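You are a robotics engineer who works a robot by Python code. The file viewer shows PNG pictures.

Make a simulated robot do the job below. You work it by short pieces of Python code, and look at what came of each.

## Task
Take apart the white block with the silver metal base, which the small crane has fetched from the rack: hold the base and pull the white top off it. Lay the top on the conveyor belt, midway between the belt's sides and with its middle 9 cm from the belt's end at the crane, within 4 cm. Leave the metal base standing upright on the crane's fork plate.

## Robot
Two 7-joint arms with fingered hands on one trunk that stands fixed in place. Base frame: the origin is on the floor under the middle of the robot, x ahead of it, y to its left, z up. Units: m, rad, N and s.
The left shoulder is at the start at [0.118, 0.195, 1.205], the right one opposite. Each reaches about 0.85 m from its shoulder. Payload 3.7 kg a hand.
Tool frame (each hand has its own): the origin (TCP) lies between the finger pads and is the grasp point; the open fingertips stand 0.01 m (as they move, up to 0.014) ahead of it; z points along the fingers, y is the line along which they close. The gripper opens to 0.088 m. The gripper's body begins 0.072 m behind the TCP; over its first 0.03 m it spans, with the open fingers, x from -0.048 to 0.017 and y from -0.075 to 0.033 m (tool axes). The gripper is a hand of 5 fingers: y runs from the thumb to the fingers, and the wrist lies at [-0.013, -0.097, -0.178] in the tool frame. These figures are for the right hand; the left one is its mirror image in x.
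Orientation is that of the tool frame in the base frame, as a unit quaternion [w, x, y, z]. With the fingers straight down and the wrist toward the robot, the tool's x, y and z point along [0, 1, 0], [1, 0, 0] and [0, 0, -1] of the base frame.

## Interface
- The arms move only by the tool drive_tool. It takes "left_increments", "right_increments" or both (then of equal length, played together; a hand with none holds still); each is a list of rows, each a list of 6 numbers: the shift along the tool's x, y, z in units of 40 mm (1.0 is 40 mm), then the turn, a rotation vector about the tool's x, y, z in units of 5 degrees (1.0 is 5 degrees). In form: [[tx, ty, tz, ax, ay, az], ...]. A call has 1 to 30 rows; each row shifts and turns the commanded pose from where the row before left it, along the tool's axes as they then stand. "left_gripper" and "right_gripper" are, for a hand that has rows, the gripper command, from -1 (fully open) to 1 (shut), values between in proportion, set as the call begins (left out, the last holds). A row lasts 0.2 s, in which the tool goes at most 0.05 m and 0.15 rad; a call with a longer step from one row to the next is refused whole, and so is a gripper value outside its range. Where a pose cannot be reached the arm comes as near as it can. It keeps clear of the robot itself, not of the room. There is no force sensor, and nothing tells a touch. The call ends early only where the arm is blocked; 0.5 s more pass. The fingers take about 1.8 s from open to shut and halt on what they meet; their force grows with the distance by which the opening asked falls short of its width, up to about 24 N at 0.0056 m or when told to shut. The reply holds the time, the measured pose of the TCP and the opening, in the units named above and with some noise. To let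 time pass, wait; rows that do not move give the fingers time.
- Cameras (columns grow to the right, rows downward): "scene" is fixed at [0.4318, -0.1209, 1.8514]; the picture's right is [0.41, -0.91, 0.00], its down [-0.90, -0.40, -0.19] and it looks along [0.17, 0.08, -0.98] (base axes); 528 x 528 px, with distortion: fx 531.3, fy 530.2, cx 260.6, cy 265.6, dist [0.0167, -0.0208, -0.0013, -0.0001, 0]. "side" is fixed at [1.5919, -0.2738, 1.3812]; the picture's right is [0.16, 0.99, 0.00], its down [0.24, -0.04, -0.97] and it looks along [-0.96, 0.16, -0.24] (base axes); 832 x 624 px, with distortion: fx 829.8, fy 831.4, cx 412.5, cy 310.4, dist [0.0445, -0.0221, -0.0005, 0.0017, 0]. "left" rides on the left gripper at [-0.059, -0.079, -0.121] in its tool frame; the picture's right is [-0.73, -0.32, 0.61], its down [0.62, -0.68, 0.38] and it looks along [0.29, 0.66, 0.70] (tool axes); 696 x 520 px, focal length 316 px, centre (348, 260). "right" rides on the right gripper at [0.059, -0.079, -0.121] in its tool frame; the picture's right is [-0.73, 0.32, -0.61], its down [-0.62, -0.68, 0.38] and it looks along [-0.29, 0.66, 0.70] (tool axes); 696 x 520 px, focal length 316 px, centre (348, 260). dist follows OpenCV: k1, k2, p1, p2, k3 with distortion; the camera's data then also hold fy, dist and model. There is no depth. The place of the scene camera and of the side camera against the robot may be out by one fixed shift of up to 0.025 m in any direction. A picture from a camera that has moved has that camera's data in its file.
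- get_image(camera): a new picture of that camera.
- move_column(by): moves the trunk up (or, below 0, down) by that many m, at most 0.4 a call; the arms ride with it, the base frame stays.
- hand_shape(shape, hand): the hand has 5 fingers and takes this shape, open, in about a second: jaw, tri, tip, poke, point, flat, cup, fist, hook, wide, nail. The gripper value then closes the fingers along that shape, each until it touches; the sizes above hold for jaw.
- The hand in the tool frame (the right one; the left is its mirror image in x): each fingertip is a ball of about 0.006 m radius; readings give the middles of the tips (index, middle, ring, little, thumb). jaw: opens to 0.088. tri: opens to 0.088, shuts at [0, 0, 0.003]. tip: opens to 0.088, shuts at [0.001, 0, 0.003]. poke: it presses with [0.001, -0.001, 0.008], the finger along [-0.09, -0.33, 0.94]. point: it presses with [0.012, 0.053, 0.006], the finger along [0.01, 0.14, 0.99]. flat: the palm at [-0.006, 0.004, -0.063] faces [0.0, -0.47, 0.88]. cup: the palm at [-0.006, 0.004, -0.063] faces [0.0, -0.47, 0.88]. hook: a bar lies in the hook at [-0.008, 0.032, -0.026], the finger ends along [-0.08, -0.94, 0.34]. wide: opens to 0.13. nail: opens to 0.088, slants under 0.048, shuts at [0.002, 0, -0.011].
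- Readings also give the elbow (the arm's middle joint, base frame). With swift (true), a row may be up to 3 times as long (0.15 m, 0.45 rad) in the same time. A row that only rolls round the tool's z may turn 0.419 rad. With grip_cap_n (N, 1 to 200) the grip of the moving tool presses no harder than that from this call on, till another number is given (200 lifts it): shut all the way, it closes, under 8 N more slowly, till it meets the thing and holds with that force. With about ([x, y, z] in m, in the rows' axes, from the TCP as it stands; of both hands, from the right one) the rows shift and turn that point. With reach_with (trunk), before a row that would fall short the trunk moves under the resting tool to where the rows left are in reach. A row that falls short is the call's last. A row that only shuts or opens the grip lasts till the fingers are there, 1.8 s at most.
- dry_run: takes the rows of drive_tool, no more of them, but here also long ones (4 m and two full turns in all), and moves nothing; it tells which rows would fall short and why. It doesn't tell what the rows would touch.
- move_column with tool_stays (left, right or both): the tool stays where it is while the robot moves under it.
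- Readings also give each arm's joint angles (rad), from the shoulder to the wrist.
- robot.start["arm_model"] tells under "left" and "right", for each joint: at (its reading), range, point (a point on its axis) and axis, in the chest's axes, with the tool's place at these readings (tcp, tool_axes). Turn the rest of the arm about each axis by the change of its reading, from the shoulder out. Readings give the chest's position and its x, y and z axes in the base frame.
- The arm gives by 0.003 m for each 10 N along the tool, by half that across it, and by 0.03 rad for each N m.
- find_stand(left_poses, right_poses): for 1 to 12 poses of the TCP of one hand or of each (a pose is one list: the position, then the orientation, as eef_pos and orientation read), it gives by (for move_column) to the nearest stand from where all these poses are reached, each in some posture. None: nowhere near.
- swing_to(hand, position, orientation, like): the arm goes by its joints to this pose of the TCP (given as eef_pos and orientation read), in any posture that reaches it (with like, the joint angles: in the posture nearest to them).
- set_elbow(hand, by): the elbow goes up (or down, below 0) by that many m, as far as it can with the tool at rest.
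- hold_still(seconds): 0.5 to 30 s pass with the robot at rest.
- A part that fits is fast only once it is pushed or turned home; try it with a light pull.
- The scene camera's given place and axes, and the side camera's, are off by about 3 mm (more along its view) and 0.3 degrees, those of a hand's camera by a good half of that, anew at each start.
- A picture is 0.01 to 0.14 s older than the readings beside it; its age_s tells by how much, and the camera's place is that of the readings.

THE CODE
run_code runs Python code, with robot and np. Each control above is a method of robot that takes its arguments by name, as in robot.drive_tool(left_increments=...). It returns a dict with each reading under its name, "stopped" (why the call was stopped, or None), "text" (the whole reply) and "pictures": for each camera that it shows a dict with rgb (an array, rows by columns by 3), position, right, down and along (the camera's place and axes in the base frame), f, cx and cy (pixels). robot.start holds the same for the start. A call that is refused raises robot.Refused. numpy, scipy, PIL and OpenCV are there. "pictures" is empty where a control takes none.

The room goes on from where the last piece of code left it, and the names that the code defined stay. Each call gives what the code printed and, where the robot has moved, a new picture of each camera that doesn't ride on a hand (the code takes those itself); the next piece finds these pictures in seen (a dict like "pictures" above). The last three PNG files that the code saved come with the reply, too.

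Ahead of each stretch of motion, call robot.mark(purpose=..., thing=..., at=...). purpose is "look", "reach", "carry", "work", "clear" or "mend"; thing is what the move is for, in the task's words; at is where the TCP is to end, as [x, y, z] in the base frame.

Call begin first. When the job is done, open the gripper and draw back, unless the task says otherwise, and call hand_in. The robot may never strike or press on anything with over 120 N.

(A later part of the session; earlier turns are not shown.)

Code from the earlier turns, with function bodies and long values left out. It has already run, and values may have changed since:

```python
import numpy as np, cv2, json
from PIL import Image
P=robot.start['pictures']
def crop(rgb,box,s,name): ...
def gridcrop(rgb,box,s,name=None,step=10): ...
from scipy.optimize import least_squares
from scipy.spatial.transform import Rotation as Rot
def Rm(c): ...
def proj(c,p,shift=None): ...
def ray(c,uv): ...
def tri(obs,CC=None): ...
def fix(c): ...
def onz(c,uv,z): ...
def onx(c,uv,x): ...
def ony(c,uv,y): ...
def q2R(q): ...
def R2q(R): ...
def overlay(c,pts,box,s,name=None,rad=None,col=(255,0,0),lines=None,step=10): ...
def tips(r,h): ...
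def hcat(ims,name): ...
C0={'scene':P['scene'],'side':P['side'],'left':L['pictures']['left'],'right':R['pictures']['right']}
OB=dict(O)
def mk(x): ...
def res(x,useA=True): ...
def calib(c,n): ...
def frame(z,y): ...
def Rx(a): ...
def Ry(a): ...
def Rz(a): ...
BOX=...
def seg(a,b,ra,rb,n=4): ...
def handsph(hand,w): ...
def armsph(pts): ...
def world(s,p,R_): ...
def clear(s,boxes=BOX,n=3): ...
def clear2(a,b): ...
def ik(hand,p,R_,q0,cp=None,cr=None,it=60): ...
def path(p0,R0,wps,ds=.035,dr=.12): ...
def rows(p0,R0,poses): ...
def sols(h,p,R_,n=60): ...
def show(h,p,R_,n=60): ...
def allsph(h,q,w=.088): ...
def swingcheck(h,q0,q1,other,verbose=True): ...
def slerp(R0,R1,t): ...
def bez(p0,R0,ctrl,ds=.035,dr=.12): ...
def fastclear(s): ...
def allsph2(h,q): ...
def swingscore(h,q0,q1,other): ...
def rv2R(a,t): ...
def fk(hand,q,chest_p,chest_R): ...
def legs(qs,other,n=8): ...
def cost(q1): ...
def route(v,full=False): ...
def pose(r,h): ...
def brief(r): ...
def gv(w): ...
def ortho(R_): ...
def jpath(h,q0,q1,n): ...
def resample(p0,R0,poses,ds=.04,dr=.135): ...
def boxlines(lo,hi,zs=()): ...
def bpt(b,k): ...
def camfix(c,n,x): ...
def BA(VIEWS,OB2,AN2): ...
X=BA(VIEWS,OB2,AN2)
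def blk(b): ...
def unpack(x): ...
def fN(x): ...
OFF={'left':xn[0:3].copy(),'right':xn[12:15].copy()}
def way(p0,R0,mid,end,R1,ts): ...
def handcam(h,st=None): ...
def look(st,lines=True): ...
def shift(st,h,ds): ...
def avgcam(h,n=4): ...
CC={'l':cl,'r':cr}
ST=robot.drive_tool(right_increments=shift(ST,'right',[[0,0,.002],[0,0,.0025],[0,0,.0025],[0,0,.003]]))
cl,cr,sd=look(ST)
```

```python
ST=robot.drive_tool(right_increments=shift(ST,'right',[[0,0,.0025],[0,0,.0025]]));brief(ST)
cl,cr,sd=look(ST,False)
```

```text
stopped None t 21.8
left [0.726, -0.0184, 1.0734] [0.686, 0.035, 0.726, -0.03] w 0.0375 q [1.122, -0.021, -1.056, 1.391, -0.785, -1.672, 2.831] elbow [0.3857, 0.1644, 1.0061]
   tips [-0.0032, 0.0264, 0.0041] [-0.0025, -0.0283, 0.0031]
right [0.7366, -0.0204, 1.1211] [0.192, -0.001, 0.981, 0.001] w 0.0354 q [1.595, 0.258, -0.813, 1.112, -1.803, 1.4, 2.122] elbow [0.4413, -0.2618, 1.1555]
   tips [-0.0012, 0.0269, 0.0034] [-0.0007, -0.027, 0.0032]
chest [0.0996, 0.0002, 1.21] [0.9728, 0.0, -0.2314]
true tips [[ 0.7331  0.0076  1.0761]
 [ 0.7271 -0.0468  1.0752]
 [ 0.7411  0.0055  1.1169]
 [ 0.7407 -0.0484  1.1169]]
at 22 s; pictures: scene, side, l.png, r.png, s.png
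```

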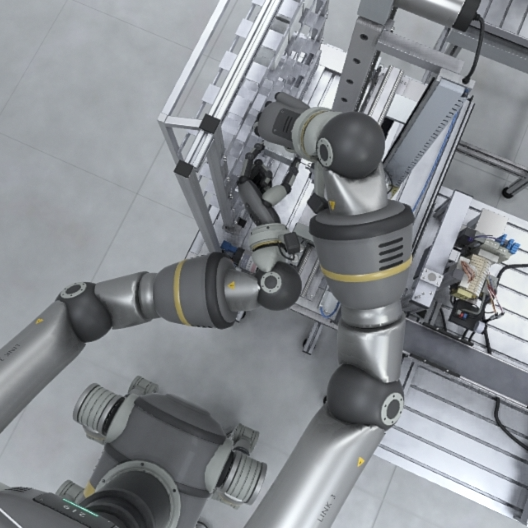

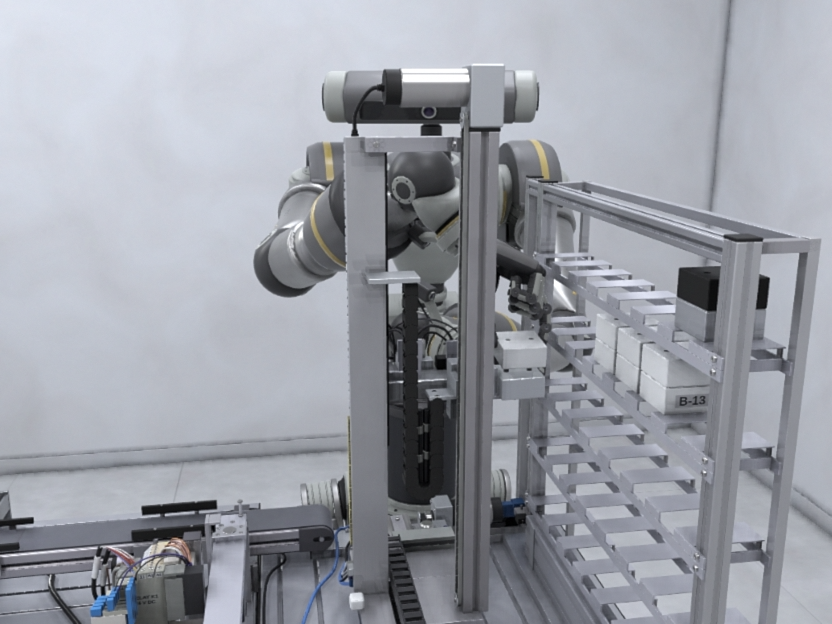

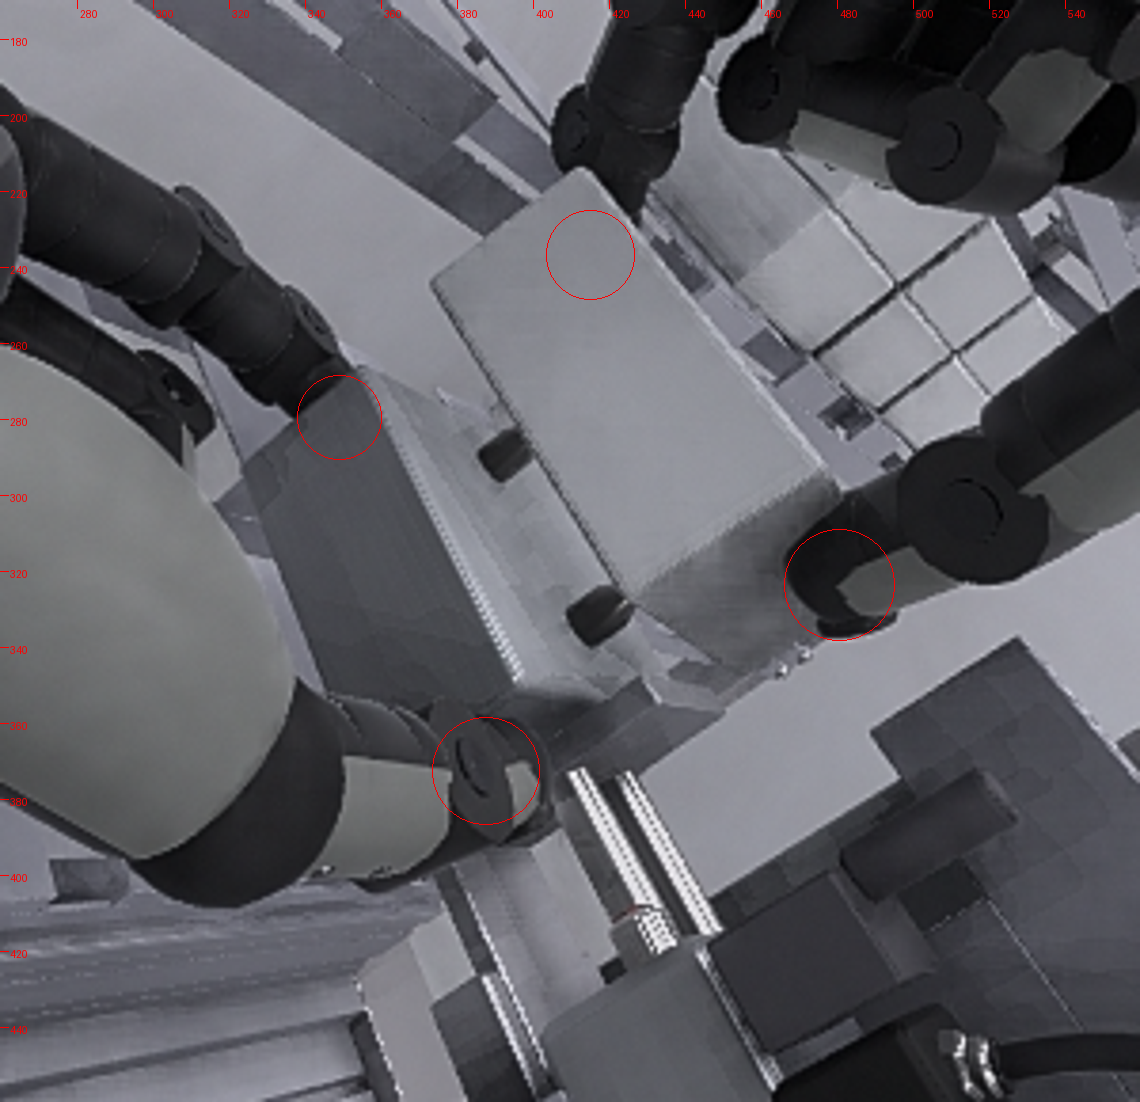

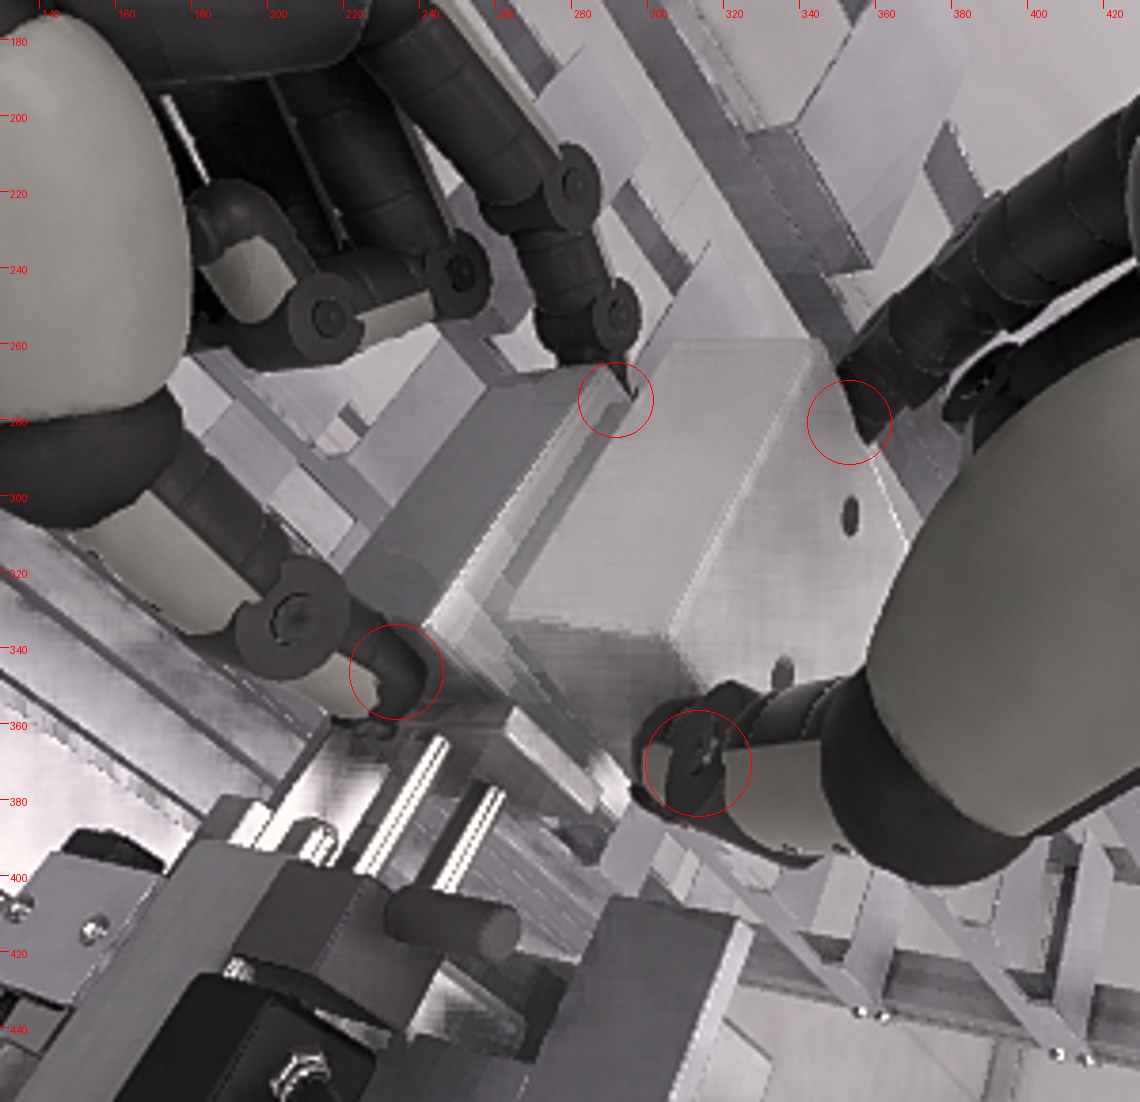

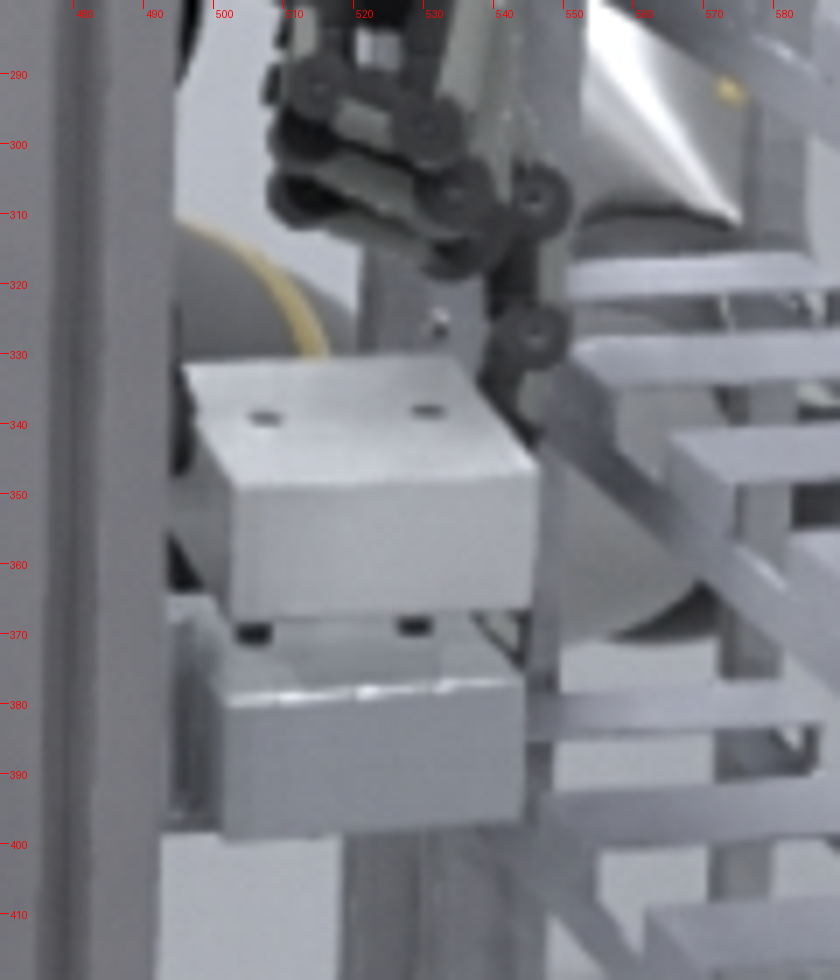

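```python
robot.mark(purpose='clear',thing='metal base (let go of it; the white top is lifted clear)',at=[0.726,-0.019,1.074])
ST=robot.drive_tool(right_increments=shift(ST,'right',[[0,0,.005],[0,0,.006],[0,0,.006],[-.002,0,.005]]),left_increments=[[0.]*6]*4,left_gripper=gv(.061));brief(ST)
cl,cr,sd=look(ST)
```

```text
stopped None t 23.1
left [0.7256, -0.0179, 1.0745] [0.687, 0.034, 0.725, -0.03] w 0.0639 q [1.122, -0.021, -1.056, 1.391, -0.787, -1.67, 2.831] elbow [0.3857, 0.1644, 1.0061]
   tips [-0.0011, 0.0377, 0.0041] [-0.0003, -0.0391, 0.0017]
right [0.7364, -0.0192, 1.1426] [0.192, -0.001, 0.981, 0.0] w 0.0354 q [1.635, 0.25, -0.808, 1.094, -1.791, 1.428, 2.133] elbow [0.4447, -0.2557, 1.1696]
   tips [-0.0012, 0.0269, 0.0034] [-0.0007, -0.027, 0.0032]
chest [0.0994, 0.0002, 1.21] [0.9729, 0.0, -0.2312]
true tips [[ 0.7336  0.0194  1.0751]
 [ 0.7242 -0.0569  1.0742]
 [ 0.7409  0.0067  1.1384]
 [ 0.7405 -0.0472  1.1384]]
at 23 s; pictures: scene, side, l.png, r.png, s.png
```

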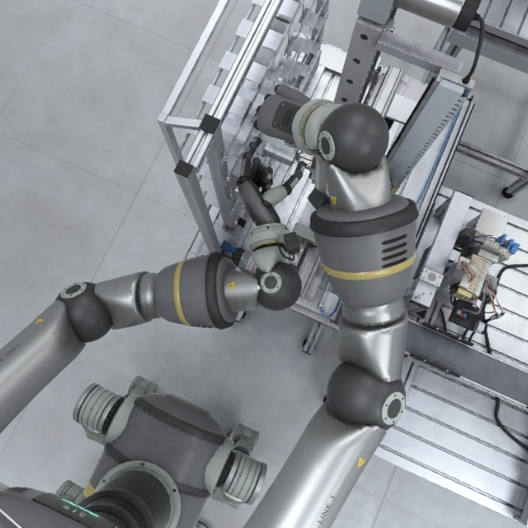

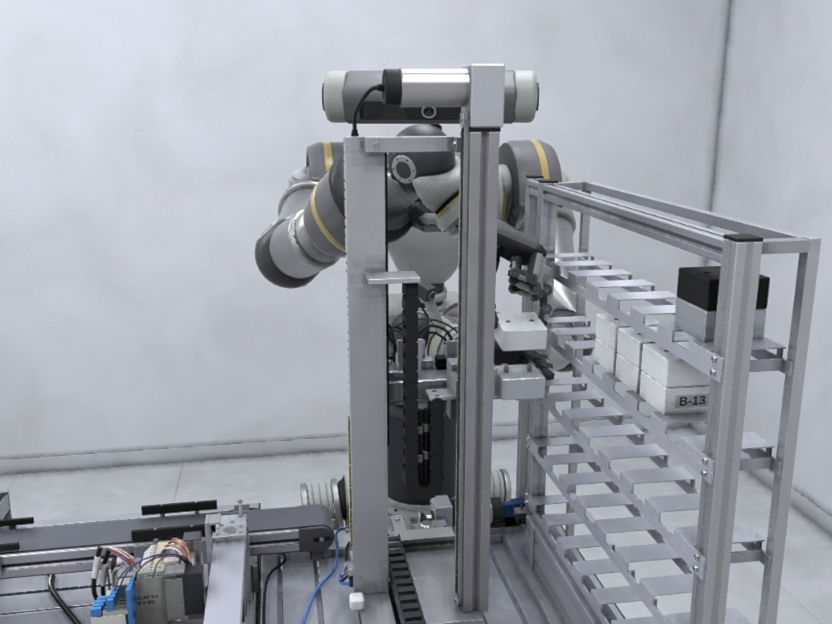

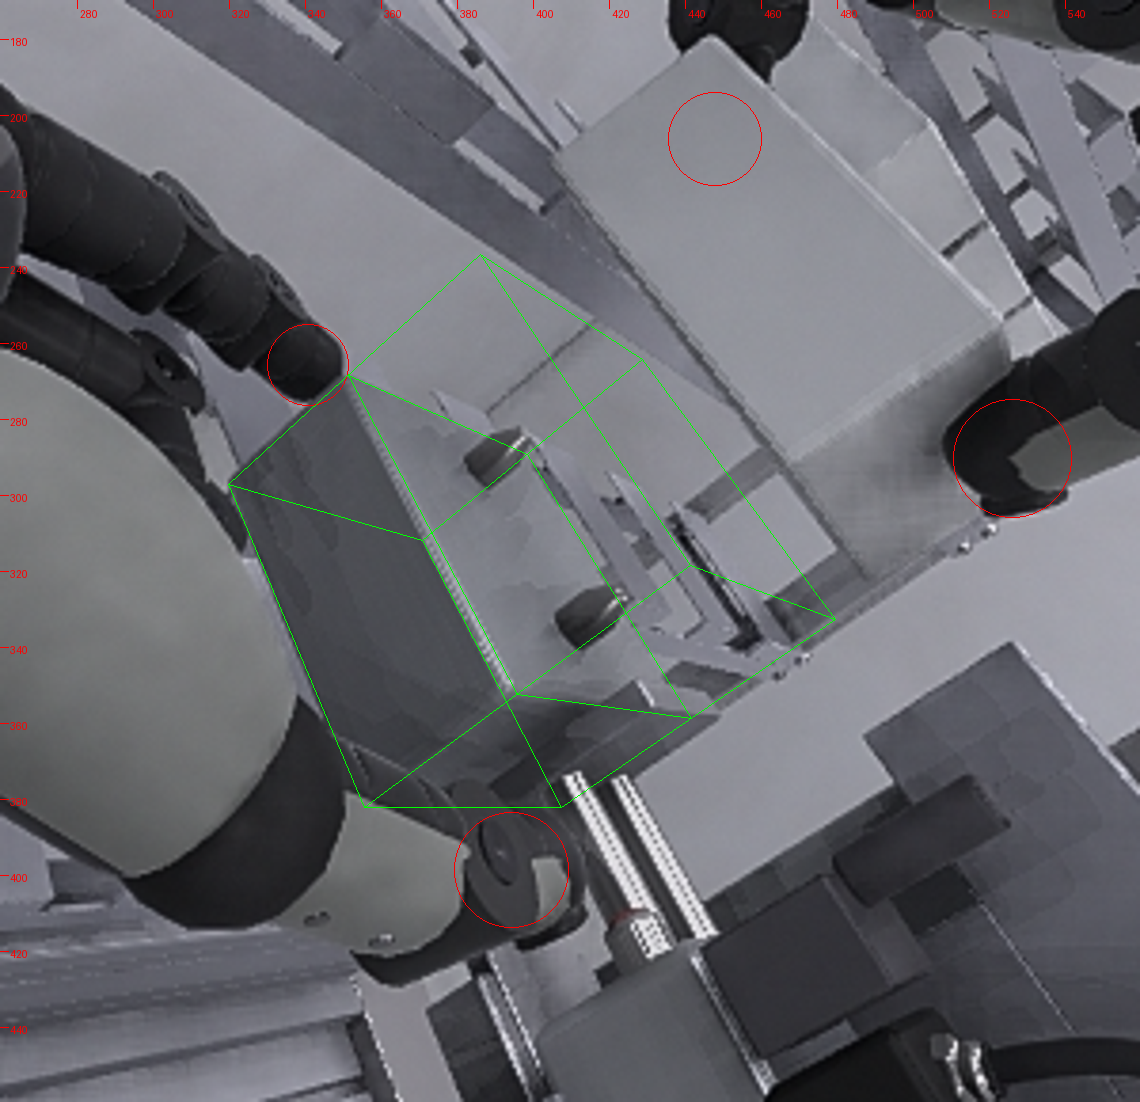

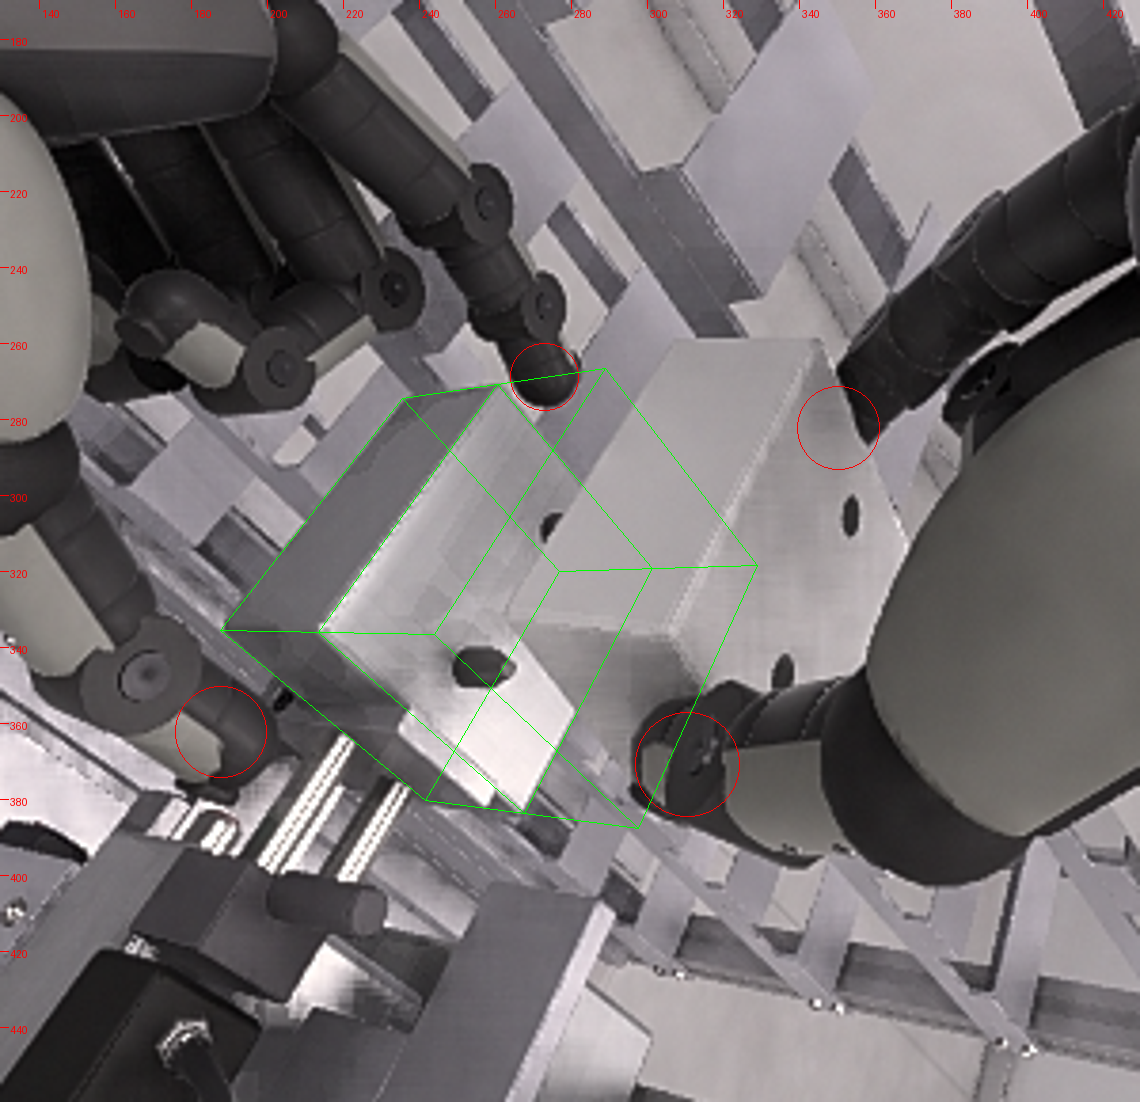

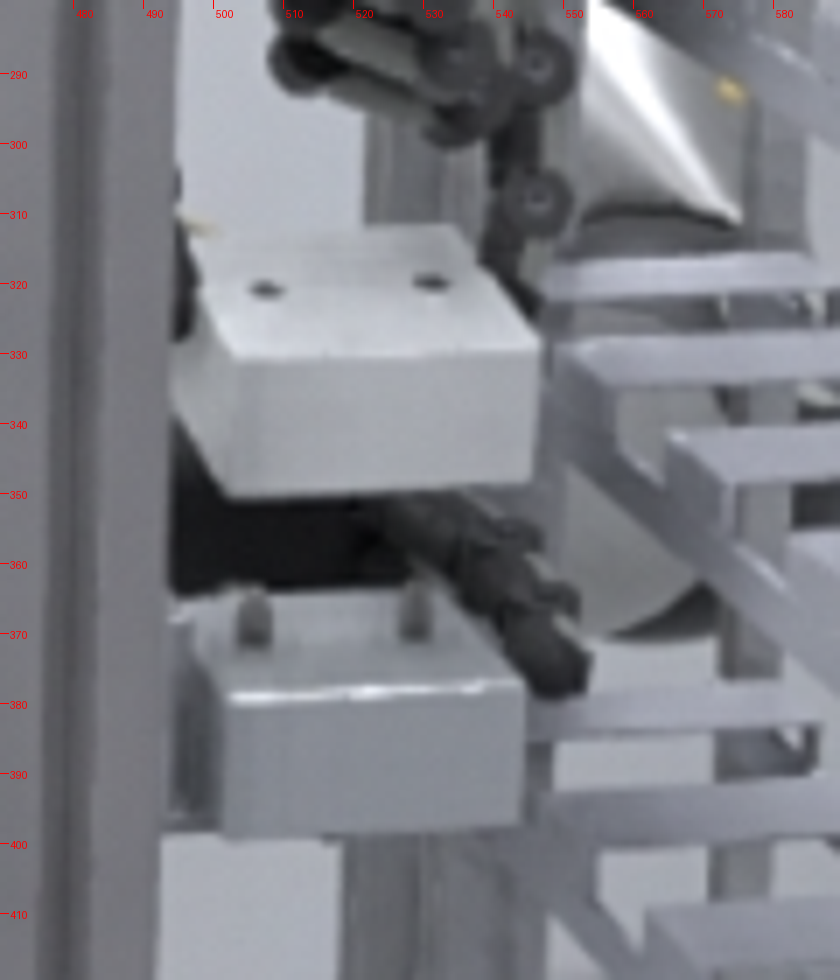

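```python
ob={'r':{'NL':(345.3,259),'NR':(305.3,337.4),'NLm':(306.3,259),'NRm':(261.9,332.7),'hL':(353.4,305.3),'hR':(335.6,346.3)},
'l':{'NL':(446.9,178.2),'NLm':(405,211.6),'NRm':(467.4,291.1),'NR':(524,254.2),'FRm':(487.9,322.1)},
's':{'FR':(503.1,330.6),'FL':(546.6,329.2),'NL':(534.1,311.6),'hR':(507.6,320.9),'hL':(531.1,319.9),'FRm':(502.4,350.5)}}
def tpt(k):
    if k[0]=='h':return np.array([0,.013 if k[1]=='L' else -.013,.01175])
    return np.array([-.0234 if k[0]=='N' else .0234,.0234 if k[1]=='L' else -.0234,-.01175 if k[2:]=='m' else .01175])
CC={'r':cr,'l':cl,'s':sd}
def ft(x):
    Rr=Rot.from_rotvec(x[3:6]).as_matrix();return np.concatenate([proj(CC[v],x[:3]+Rr@tpt(k))[0]-uv for v in ob for k,uv in ob[v].items()])
s=least_squares(ft,[.744,-.02,1.135,0,0,0],loss='soft_l1',x_scale=.001);print(s.x[:3],np.degrees(s.x[3:]),np.abs(s.fun).max())
pT,RTop=s.x[:3],Rot.from_rotvec(s.x[3:]).as_matrix()
pr0,Rr0=pose(ST,'right');pl0,Rl0=pose(ST,'left')
relp=Rr0.T@(pT-(pr0+OFF['right']));relR=Rr0.T@RTop;print('in hand',relp)
cs0=camfix(P['scene'],'scene',X);cd0=camfix(P['side'],'side',X);cr0=camfix(C0['right'],'right',X);C3={'scene':cs0,'side':cd0,'right':cr0}
print('rail',tri(OB['rail'],C3))
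for uv in [(333.5,539),(321,538.5),(318,524.5),(280,528),(260,529.5),(206,532)]: print('side',uv,onx(cd0,uv,.6145))
for uv in [(346,292),(335,319.5),(369,303),(357,329),(397,317),(394,346)]: print('scene',uv,onz(cs0,uv,.848))
for uv in [(215,321.5),(260,351),(197.5,355),(250,389)]: print('right',uv,onz(cr0,uv,.848))
print('bridge end',onz(cr0,(272,327),.893),onz(cr0,(288.5,338.5),.893),'screw',tri({'right':(280,325),'side':(239.5,500.5)},C3))
```

```text
[ 0.7433 -0.0192  1.1311] [ 0.1945  8.7625 -0.4478] 1.9416173295989552
in hand [-0.0006  0.001   0.011 ]
rail (array([ 0.6176, -0.2608,  0.8486]), {'scene': array([-0.3, -0.4]), 'right': array([0.1, 0.4]), 'side': array([-0.2, -0.1])})
side (333.5, 539) [ 0.6145 -0.2173  0.8289]
side (321, 538.5) [ 0.6145 -0.2332  0.8311]
side (318, 524.5) [ 0.6145 -0.2365  0.8509]
side (280, 528) [ 0.6145 -0.2841  0.8504]
side (260, 529.5) [ 0.6145 -0.3089  0.8507]
side (206, 532) [ 0.6145 -0.3745  0.8535]
scene (346, 292) [ 0.6162 -0.2153  0.848 ]
scene (335, 319.5) [ 0.5598 -0.2164  0.848 ]
scene (369, 303) [ 0.6146 -0.2626  0.848 ]
scene (357, 329) [ 0.5603 -0.2606  0.848 ]
scene (397, 317) [ 0.6116 -0.3201  0.848 ]
scene (394, 346) [ 0.5593 -0.3347  0.848 ]
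right (215, 321.5) [ 0.6156 -0.2511  0.848 ]
right (260, 351) [ 0.6164 -0.3379  0.848 ]
right (197.5, 355) [ 0.5612 -0.2595  0.848 ]
right (250, 389) [ 0.5594 -0.3545  0.848 ]
bridge end [ 0.6413 -0.3227  0.893 ] [ 0.6415 -0.3561  0.893 ] screw (array([ 0.6451, -0.3294,  0.9071]), {'right': array([0.5, 0.3]), 'side': array([0.8, 0.1])})
at 23 s; pictures: none, as the robot has not moved
```

```python
Rp=relR.T.copy()   # hand orientation that levels the top
goal=np.array([.5875,-.309,.850+.01175]);gP=goal-Rp@relp-OFF['right'];print(gP,Rp[:,2])
above=gP+[0,0,.035]
topS=np.array([[*(relp+relR@np.array([a,b,0])),.017] for a in(-.012,.012) for b in(-.012,.012)])
def bezN(Pp,ts):
    from math import comb
    n=len(Pp)-1;return np.array([[comb(n,i)*t**i*(1-t)**(n-i) for i in range(n+1)] for t in ts])@np.array(Pp)
def timed(Pp,steps):
    ts=np.linspace(0,1,400);pp=bezN(Pp,ts);c=np.r_[0,np.cumsum(np.linalg.norm(np.diff(pp,axis=0),axis=1))]
    u=np.cumsum(steps)/np.sum(steps)*c[-1];return np.array([np.interp(u,c,pp[:,i]) for i in range(3)]).T,u/c[-1]
stepsR=[.4,.6,.8]+[1]*12+[.8,.6,.4]
pr_,ur=timed([pr0,[.645,-.022,1.165],[.635,-.10,1.21],[.60,-.33,1.16],above+[0,0,.12],above],stepsR)
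wr=[(p,slerp(Rr0,Rp,np.clip((u-.15)/.7,0,1))) for p,u in zip(pr_,ur)]
endL=np.array([.625,-.04,1.07])
pl_,ul=timed([pl0,[.68,-.019,1.074],[.65,-.025,1.072],endL],[.6,.9,1,1,.9,.6])
wl=[(p,Rl0) for p in pl_];wl+=[wl[-1]]*(len(wr)-len(wl))
ql=np.array(ST['left_joint angles']);qr=np.array(ST['right_joint angles'])
BASE={'base':([.721,-.0434,1.0624],[.7678,.0034,1.095])}
for (a,Ra),(b,Rb) in zip(wl,wr):
    ql,e,p1=ik('left',a,Ra,ql);qr,e2,p2=ik('right',b,Rb,qr)
    sa=np.r_[world(handsph('left',.064),a+OFF['left'],Ra),armsph(p1)];sb=np.r_[world(np.r_[handsph('right',.044),topS],b+OFF['right'],Rb),armsph(p2)]
    print(a,clear(sa,{**BOX,**BASE},1),'|',b,clear(sb,{**BOX,**BASE},1),clear2(sa,sb),round(e,4),round(e2,4))
print(ql,qr)
rl,rr=rows(pl0,Rl0,wl),rows(pr0,Rr0,wr);print(np.linalg.norm(np.array(rr)[:,:3],axis=1).max()*.04)
print(robot.dry_run(left_increments=rl+[[0.]*6],right_increments=rr+rows(above,Rp,[(gP,Rp)]))['text'])
```

```text
[ 0.5792 -0.309   0.8724] [ 0.5137  0.0008 -0.858 ]
[ 0.7131 -0.0183  1.0743] [(0.0056, 'carr', 20)] | [ 0.7235 -0.0203  1.1461] [(0.0118, 'plate', 66)] (0.0394, 5, 65) 0.0 0.0
[ 0.6944 -0.0197  1.0739] [(0.0092, 'post2', 2)] | [ 0.7049 -0.0253  1.1523] [(0.0183, 'plate', 66)] (0.0465, 5, 65) 0.0 0.0
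[ 0.6737 -0.0225  1.0731] [(0.0087, 'post2', 5)] | [ 0.6836 -0.0391  1.1606] [(0.0199, 'cables', 66)] (0.0545, 16, 64) 0.0 0.0
[ 0.6535 -0.0274  1.072 ] [(0.0125, 'post2', 6)] | [ 0.6636 -0.065   1.1677] [(0.0081, 'cables', 66)] (0.0627, 16, 65) 0.0 0.0
[ 0.636  -0.0341  1.0709] [(0.0194, 'post2', 8)] | [ 0.6492 -0.0953  1.1699] [(0.0199, 'cables', 66)] (0.0673, 18, 65) 0.0 0.0
[ 0.625 -0.04   1.07 ] [(0.0256, 'post2', 9)] | [ 0.638  -0.1269  1.1676] [(0.0308, 'cables', 67)] (0.0729, 19, 65) 0.0 0.0
[ 0.625 -0.04   1.07 ] [(0.0256, 'post2', 9)] | [ 0.6286 -0.1585  1.1611] [(0.0401, 'cables', 67)] (0.0831, 18, 65) 0.0 0.0
[ 0.625 -0.04   1.07 ] [(0.0256, 'post2', 9)] | [ 0.6202 -0.1893  1.1504] [(0.0483, 'cables', 67)] (0.0978, 62, 1) 0.0 0.0
[ 0.625 -0.04   1.07 ] [(0.0256, 'post2', 9)] | [ 0.6125 -0.2184  1.1355] [(0.0561, 'cables', 67)] (0.1013, 62, 1) 0.0 0.0
[ 0.625 -0.04   1.07 ] [(0.0256, 'post2', 9)] | [ 0.6054 -0.2449  1.1161] [(0.0694, 'cables', 67)] (0.1104, 62, 0) 0.0 0.0
[ 0.625 -0.04   1.07 ] [(0.0256, 'post2', 9)] | [ 0.5988 -0.2678  1.0924] [(0.0858, 'cables', 67)] (0.1231, 62, 0) 0.0 0.0
[ 0.625 -0.04   1.07 ] [(0.0256, 'post2', 9)] | [ 0.5929 -0.2858  1.0646] [(0.101, 'cables', 67)] (0.1374, 62, 42) 0.0 0.0
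[ 0.625 -0.04   1.07 ] [(0.0256, 'post2', 9)] | [ 0.5879 -0.2983  1.0338] [(0.0846, 'bridge', 66)] (0.1446, 57, 0) 0.0 0.0
[ 0.625 -0.04   1.07 ] [(0.0256, 'post2', 9)] | [ 0.584  -0.3056  1.0013] [(0.0554, 'bridge', 66)] (0.1477, 57, 42) 0.0 0.0
[ 0.625 -0.04   1.07 ] [(0.0256, 'post2', 9)] | [ 0.5812 -0.3087  0.9679] [(0.0295, 'bridge', 66)] (0.1521, 57, 42) 0.0 0.0
[ 0.625 -0.04   1.07 ] [(0.0256, 'post2', 9)] | [ 0.5798 -0.3092  0.941 ] [(0.0183, 'bridge', 66)] (0.1584, 57, 42) 0.0 0.0
[ 0.625 -0.04   1.07 ] [(0.0256, 'post2', 9)] | [ 0.5793 -0.309   0.9208] [(0.0184, 'bridge', 66)] (0.1649, 57, 42) 0.0 0.0
[ 0.625 -0.04   1.07 ] [(0.0256, 'post2', 9)] | [ 0.5792 -0.309   0.9074] [(0.0185, 'bridge', 66)] (0.1703, 57, 42) 0.0 0.0
[ 1.0075 -0.0107 -1.1672  1.6906 -0.9056 -1.9135  2.7241] [ 0.5787  1.0778 -0.3895  1.7494 -1.4921  1.0156  1.5807]
0.03362848996096748
every row is in reach
left fingertips at the last pose, as now bent (base frame): [[0.632, -0.003, 1.07], [0.582, -0.04, 1.065], [0.573, -0.042, 1.051], [0.568, -0.041, 1.041], [0.623, -0.079, 1.07]]
right fingertips at the last pose, as now bent (base frame): [[0.58, -0.282, 0.87], [0.558, -0.311, 0.917], [0.567, -0.313, 0.93], [0.573, -0.314, 0.939], [0.579, -0.336, 0.869]]
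at 23 s; pictures: scene, side
```

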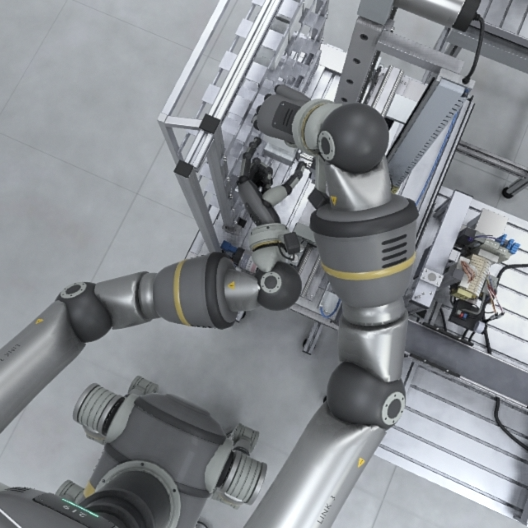

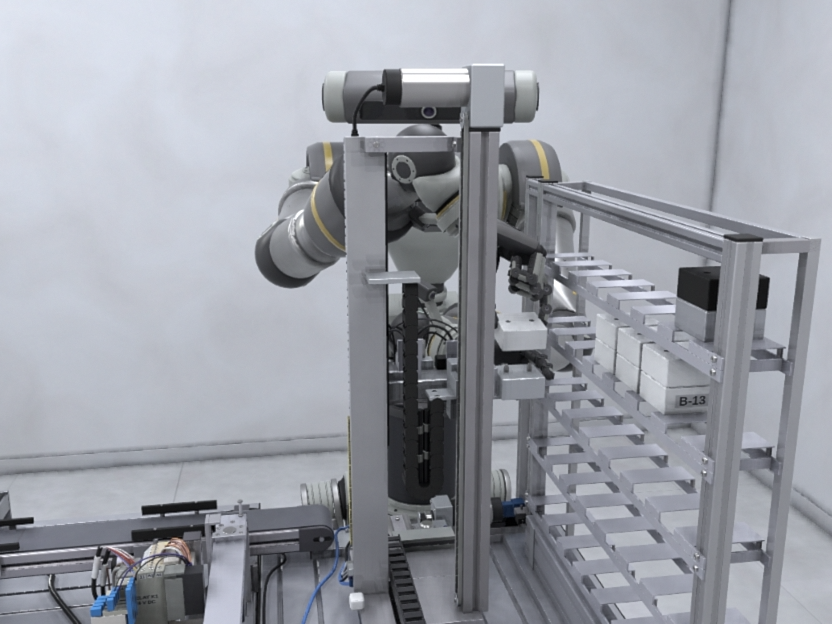

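```python
above=gP+[0,0,.022]
pr_,ur=timed([pr0,[.605,-.018,1.168],[.625,-.09,1.21],[.595,-.33,1.16],above+[0,0,.13],above],[.35,.55,.7,.85]+[1]*12+[.8,.6,.4])
wr=[(p,slerp(Rr0,Rp,np.clip((u-.15)/.7,0,1))) for p,u in zip(pr_,ur)]
wl=[(p,Rl0) for p in pl_];wl+=[wl[-1]]*(len(wr)-len(wl))
ql=np.array(ST['left_joint angles']);qr=np.array(ST['right_joint angles']);cs=[]
for (a,Ra),(b,Rb) in zip(wl,wr):
    ql,e,p1=ik('left',a,Ra,ql);qr,e2,p2=ik('right',b,Rb,qr)
    sa=np.r_[world(handsph('left',.064),a+OFF['left'],Ra),armsph(p1)];sb=np.r_[world(np.r_[handsph('right',.044),topS],b+OFF['right'],Rb),armsph(p2)]
    cs.append((clear(sb,{**BOX,**BASE},1)[0][0],clear2(sa,sb)[0]))
cs=np.array(cs);print(cs.T)
rl,rr=rows(pl0,Rl0,wl),rows(pr0,Rr0,wr)
t=robot.dry_run(left_increments=rl,right_increments=rr)['text'];print(t.split('\n')[0])
if t.startswith('every') and cs[1:-1,0].min()>.014 and cs[:,1].min()>.03:
    robot.mark(purpose='carry',thing='white top, to the conveyor belt (the left hand draws back from the base)',at=[float(v) for v in gP])
    ST=robot.drive_tool(left_increments=rl,right_increments=rr);brief(ST)
    cr=handcam('right');Image.fromarray(cr['rgb']).resize((1392,1040),Image.BICUBIC).save('r.png')
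    sd=camfix(robot.get_image(camera='side')['pictures']['side'],'side',X);gridcrop(sd['rgb'],(190,440,350,560),7,'s.png')
    sc=camfix(robot.get_image(camera='scene')['pictures']['scene'],'scene',X)
```

```text
[[0.0123 0.0146 0.0193 0.0263 0.0288 0.0405 0.0491 0.0557 0.0613 0.0671 0.0786 0.0927 0.1045 0.0743 0.0454 0.0224 0.0181 0.0184 0.0178]
 [0.0385 0.0429 0.0496 0.058  0.0646 0.0662 0.0711 0.0833 0.0877 0.0953 0.1079 0.1233 0.139  0.1433 0.1479 0.1545 0.1624 0.1702 0.1763]]
every row is in reach
stopped None t 27.4
left [0.624, -0.0401, 1.0705] [0.687, 0.034, 0.725, -0.03] w 0.0617 q [0.951, -0.035, -1.119, 1.689, -0.969, -1.866, 2.69] elbow [0.3468, 0.1565, 0.9667]
   tips [0.0003, 0.0367, 0.0048] [0.0002, -0.0379, 0.0015]
right [0.5766, -0.3095, 0.8927] [0.268, -0.002, 0.963, 0.0] w 0.0352 q [0.538, 1.065, -0.38, 1.74, -1.501, 0.988, 1.557] elbow [0.1974, -0.4812, 1.0512]
   tips [-0.0012, 0.0269, 0.0034] [0.0011, -0.027, 0.0023]
chest [0.0989, 0.0008, 1.2107] [0.9733, 0.0, -0.2297]
at 27 s; pictures: scene, side, r.png, s.png
```

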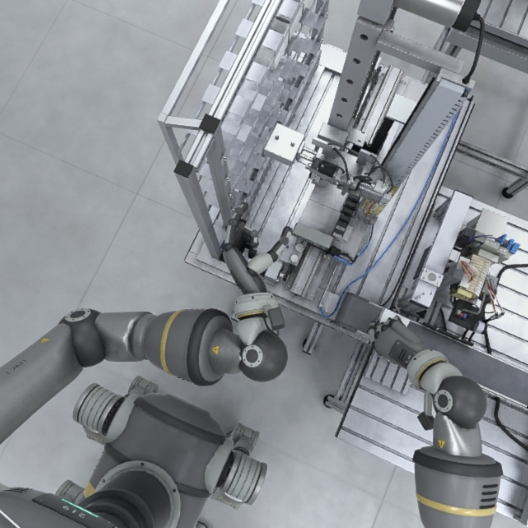

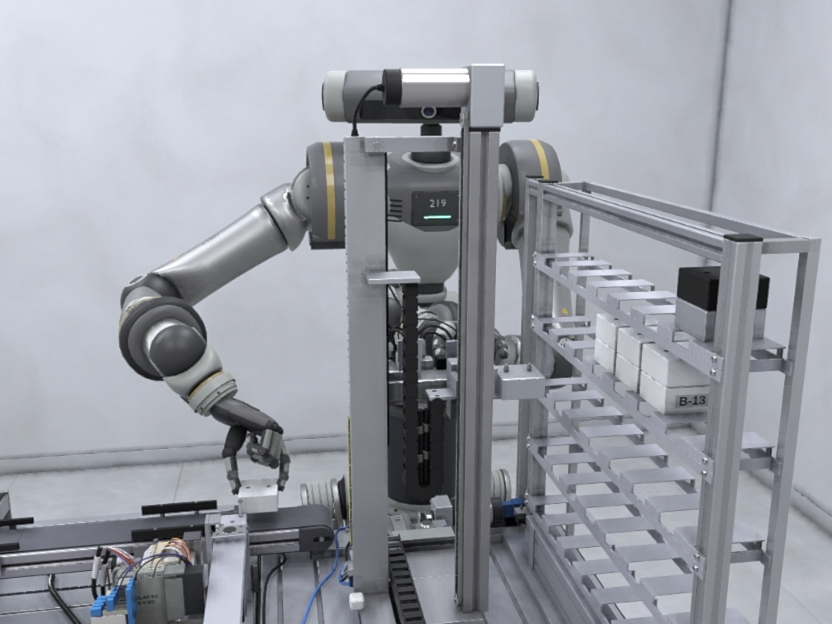

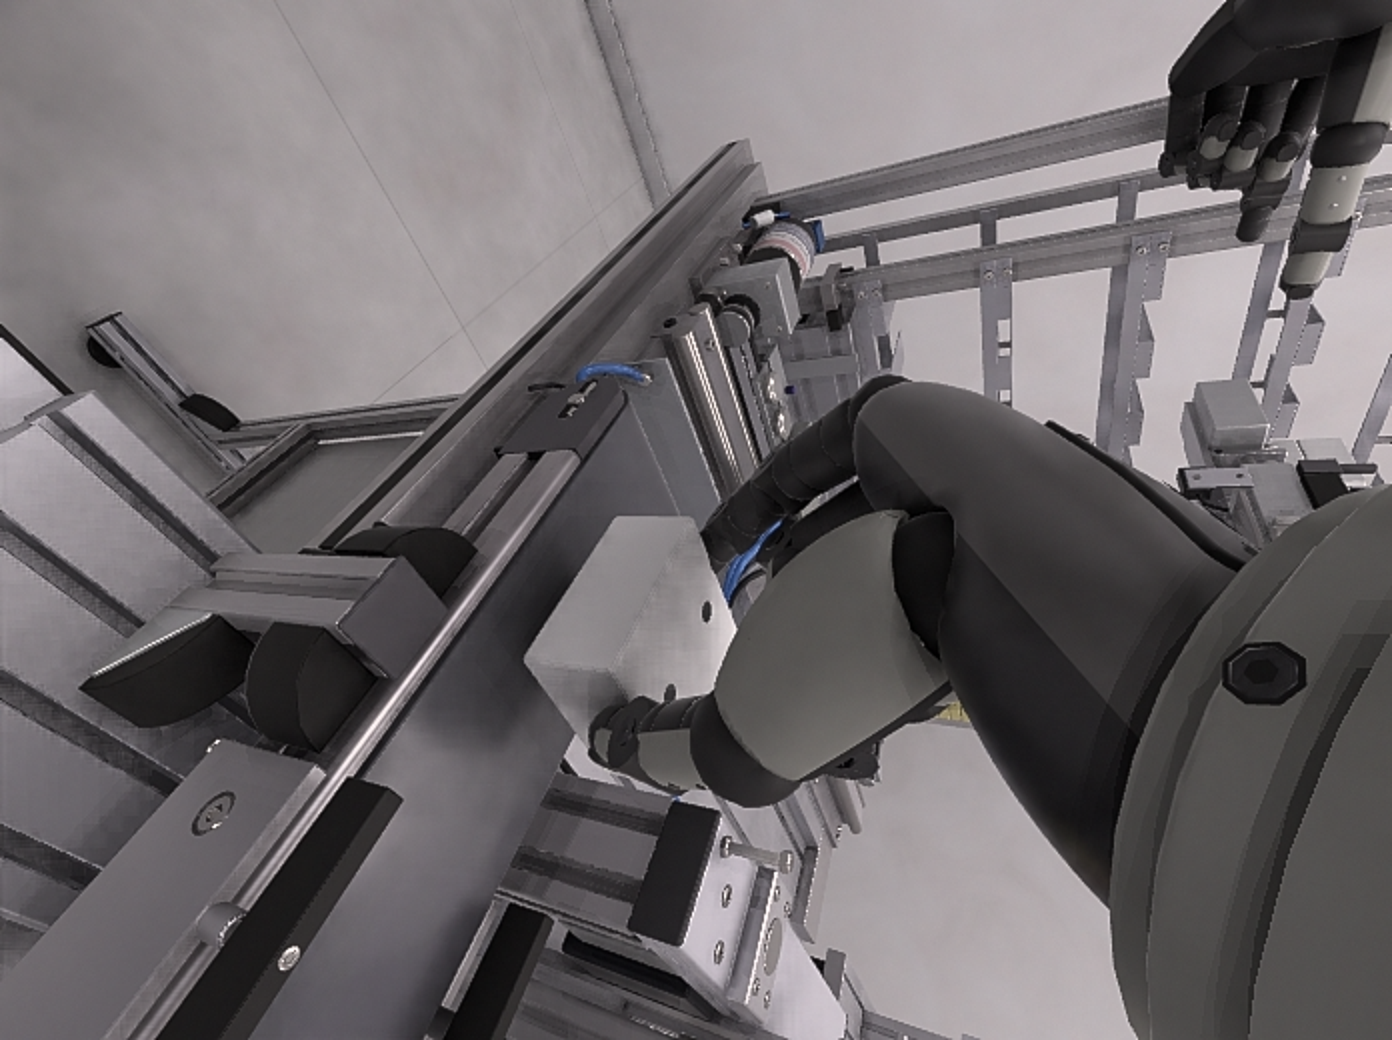

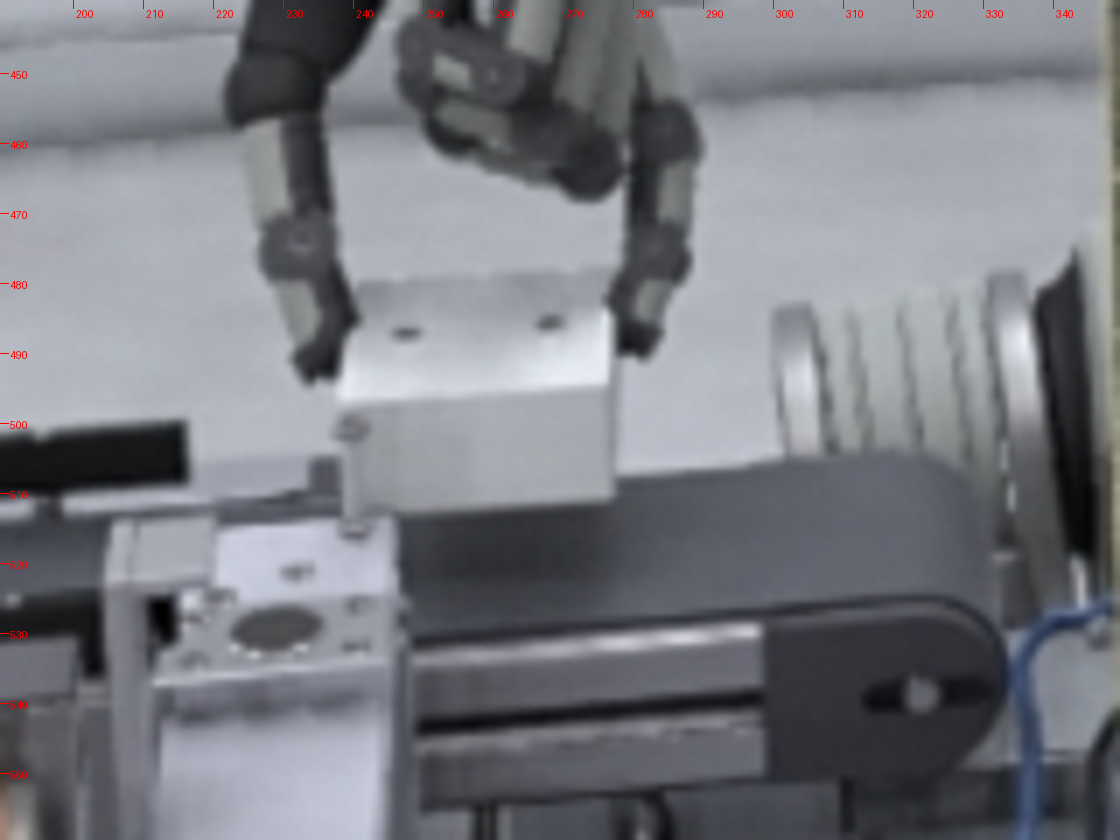

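```python
pr0,Rr0=pose(ST,'right');pc=pr0+OFF['right']+Rr0@relp;print('top centre by hand',pc,np.degrees(Rot.from_matrix(Rr0@relR).as_rotvec()))
ob={'r':{'NL':(345.3,259),'NR':(305.3,337.4),'NLm':(306.3,259),'NRm':(261.9,332.7),'hL':(353.4,305.3),'hR':(335.6,346.3)},
's':{'FL':(277.3,494.5),'FLm':(277.5,510.3),'FR':(238,497),'hR':(247.7,487),'hL':(268,485.5),'NR':(240.5,480)}}
CC={'r':cr,'s':sd}
s=least_squares(ft,np.r_[pc,0,0,0],loss='soft_l1',x_scale=.001);print(s.x[:3],np.degrees(s.x[3:]),np.abs(s.fun).max())
print('side only: bottom edge z',onx(sd,(277.5,510.3),pc[0]+.0234),'belt edge',onx(sd,(277.5,527.3),.6145))
print('rail start near',tri({'r':(289.5,227.5),'a':(197.3,357.5),'b':(356.5,330)},{'r':cr,'a':cr0,'b':cs0}))
for uv in[(290,231),(225,316),(168,390)]:print('near edge',onz(cr,uv,.849))
for uv in[(288,366),(256,432),(247,449)]:print('far edge',onz(cr,uv,.849))
belt=[[(.560,-.42,.85),(.560,-.235,.85)],[(.615,-.42,.85),(.615,-.235,.85)]]
overlay(cr,None,(100,170,420,500),3.4,'r.png',lines=belt,step=20)
```

```text
top centre by hand [ 0.585  -0.3095  0.8821] [ 0.2066 -0.193  -0.3176]
[ 0.5848 -0.3101  0.8823] [ 0.4055 -1.1904  0.2014] 1.5197269532318387
side only: bottom edge z [ 0.6084 -0.2864  0.8718] belt edge [ 0.6145 -0.2872  0.8517]
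rail start near (array([ 0.5585, -0.2611,  0.8465]), {'r': array([-0., -0.]), 'a': array([-0.3, -0.1]), 'b': array([0.2, 0. ])})
near edge [ 0.5584 -0.2648  0.849 ]
near edge [ 0.5567 -0.3306  0.849 ]
near edge [ 0.5555 -0.3673  0.849 ]
far edge [ 0.6159 -0.3215  0.849 ]
far edge [ 0.6167 -0.3591  0.849 ]
far edge [ 0.6163 -0.3675  0.849 ]
at 27 s; pictures: r.png
```

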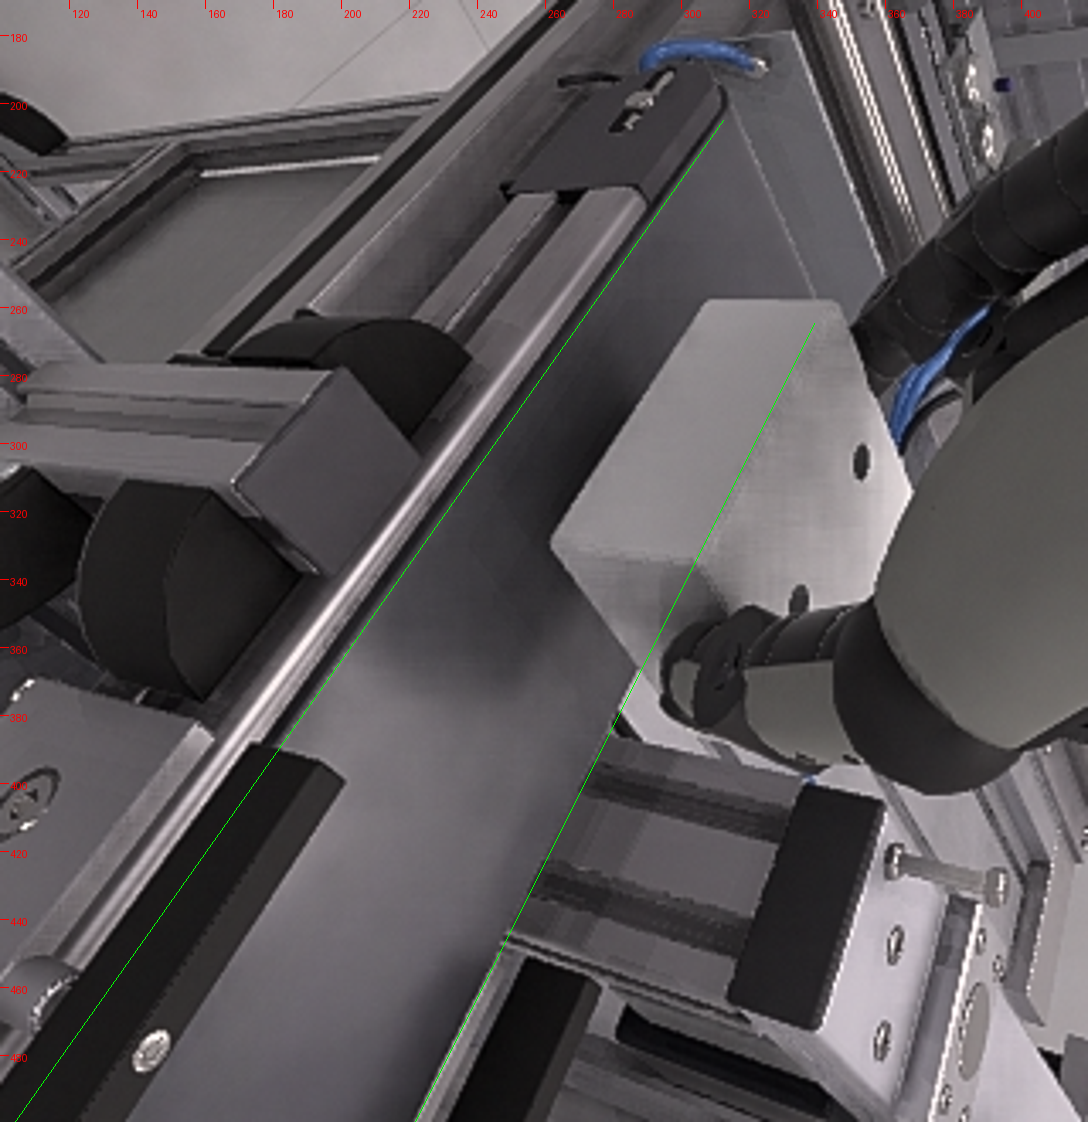

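```python
robot.mark(purpose='carry',thing='white top, onto the conveyor belt',at=[0.579,-0.309,0.872])
ST=robot.drive_tool(right_increments=shift(ST,'right',[[.0014,.0003,-.008],[.001,.0002,-.007],[0,0,-.004],[0,0,-.002]]));brief(ST)
cr=handcam('right');overlay(cr,None,(180,200,420,440),4.4,'r.png',lines=belt,step=20)
sd=camfix(robot.get_image(camera='side')['pictures']['side'],'side',X);gridcrop(sd['rgb'],(190,440,350,560),7,'s.png')
```

```text
stopped None t 28.4
left [0.6239, -0.0401, 1.0705] [0.687, 0.034, 0.725, -0.03] w 0.0617 q [0.951, -0.035, -1.119, 1.689, -0.969, -1.866, 2.69] elbow [0.3468, 0.1565, 0.9667]
   tips [0.0003, 0.0367, 0.0048] [0.0002, -0.0379, 0.0015]
right [0.5799, -0.3077, 0.8726] [0.268, -0.002, 0.963, -0.001] w 0.0352 q [0.531, 1.033, -0.4, 1.7, -1.515, 0.969, 1.518] elbow [0.198, -0.4739, 1.0385]
   tips [-0.0012, 0.0269, 0.0034] [-0.0006, -0.0274, 0.0024]
chest [0.0988, 0.0008, 1.2107] [0.9733, 0.0, -0.2295]
at 28 s; pictures: scene, side, r.png, s.png
```

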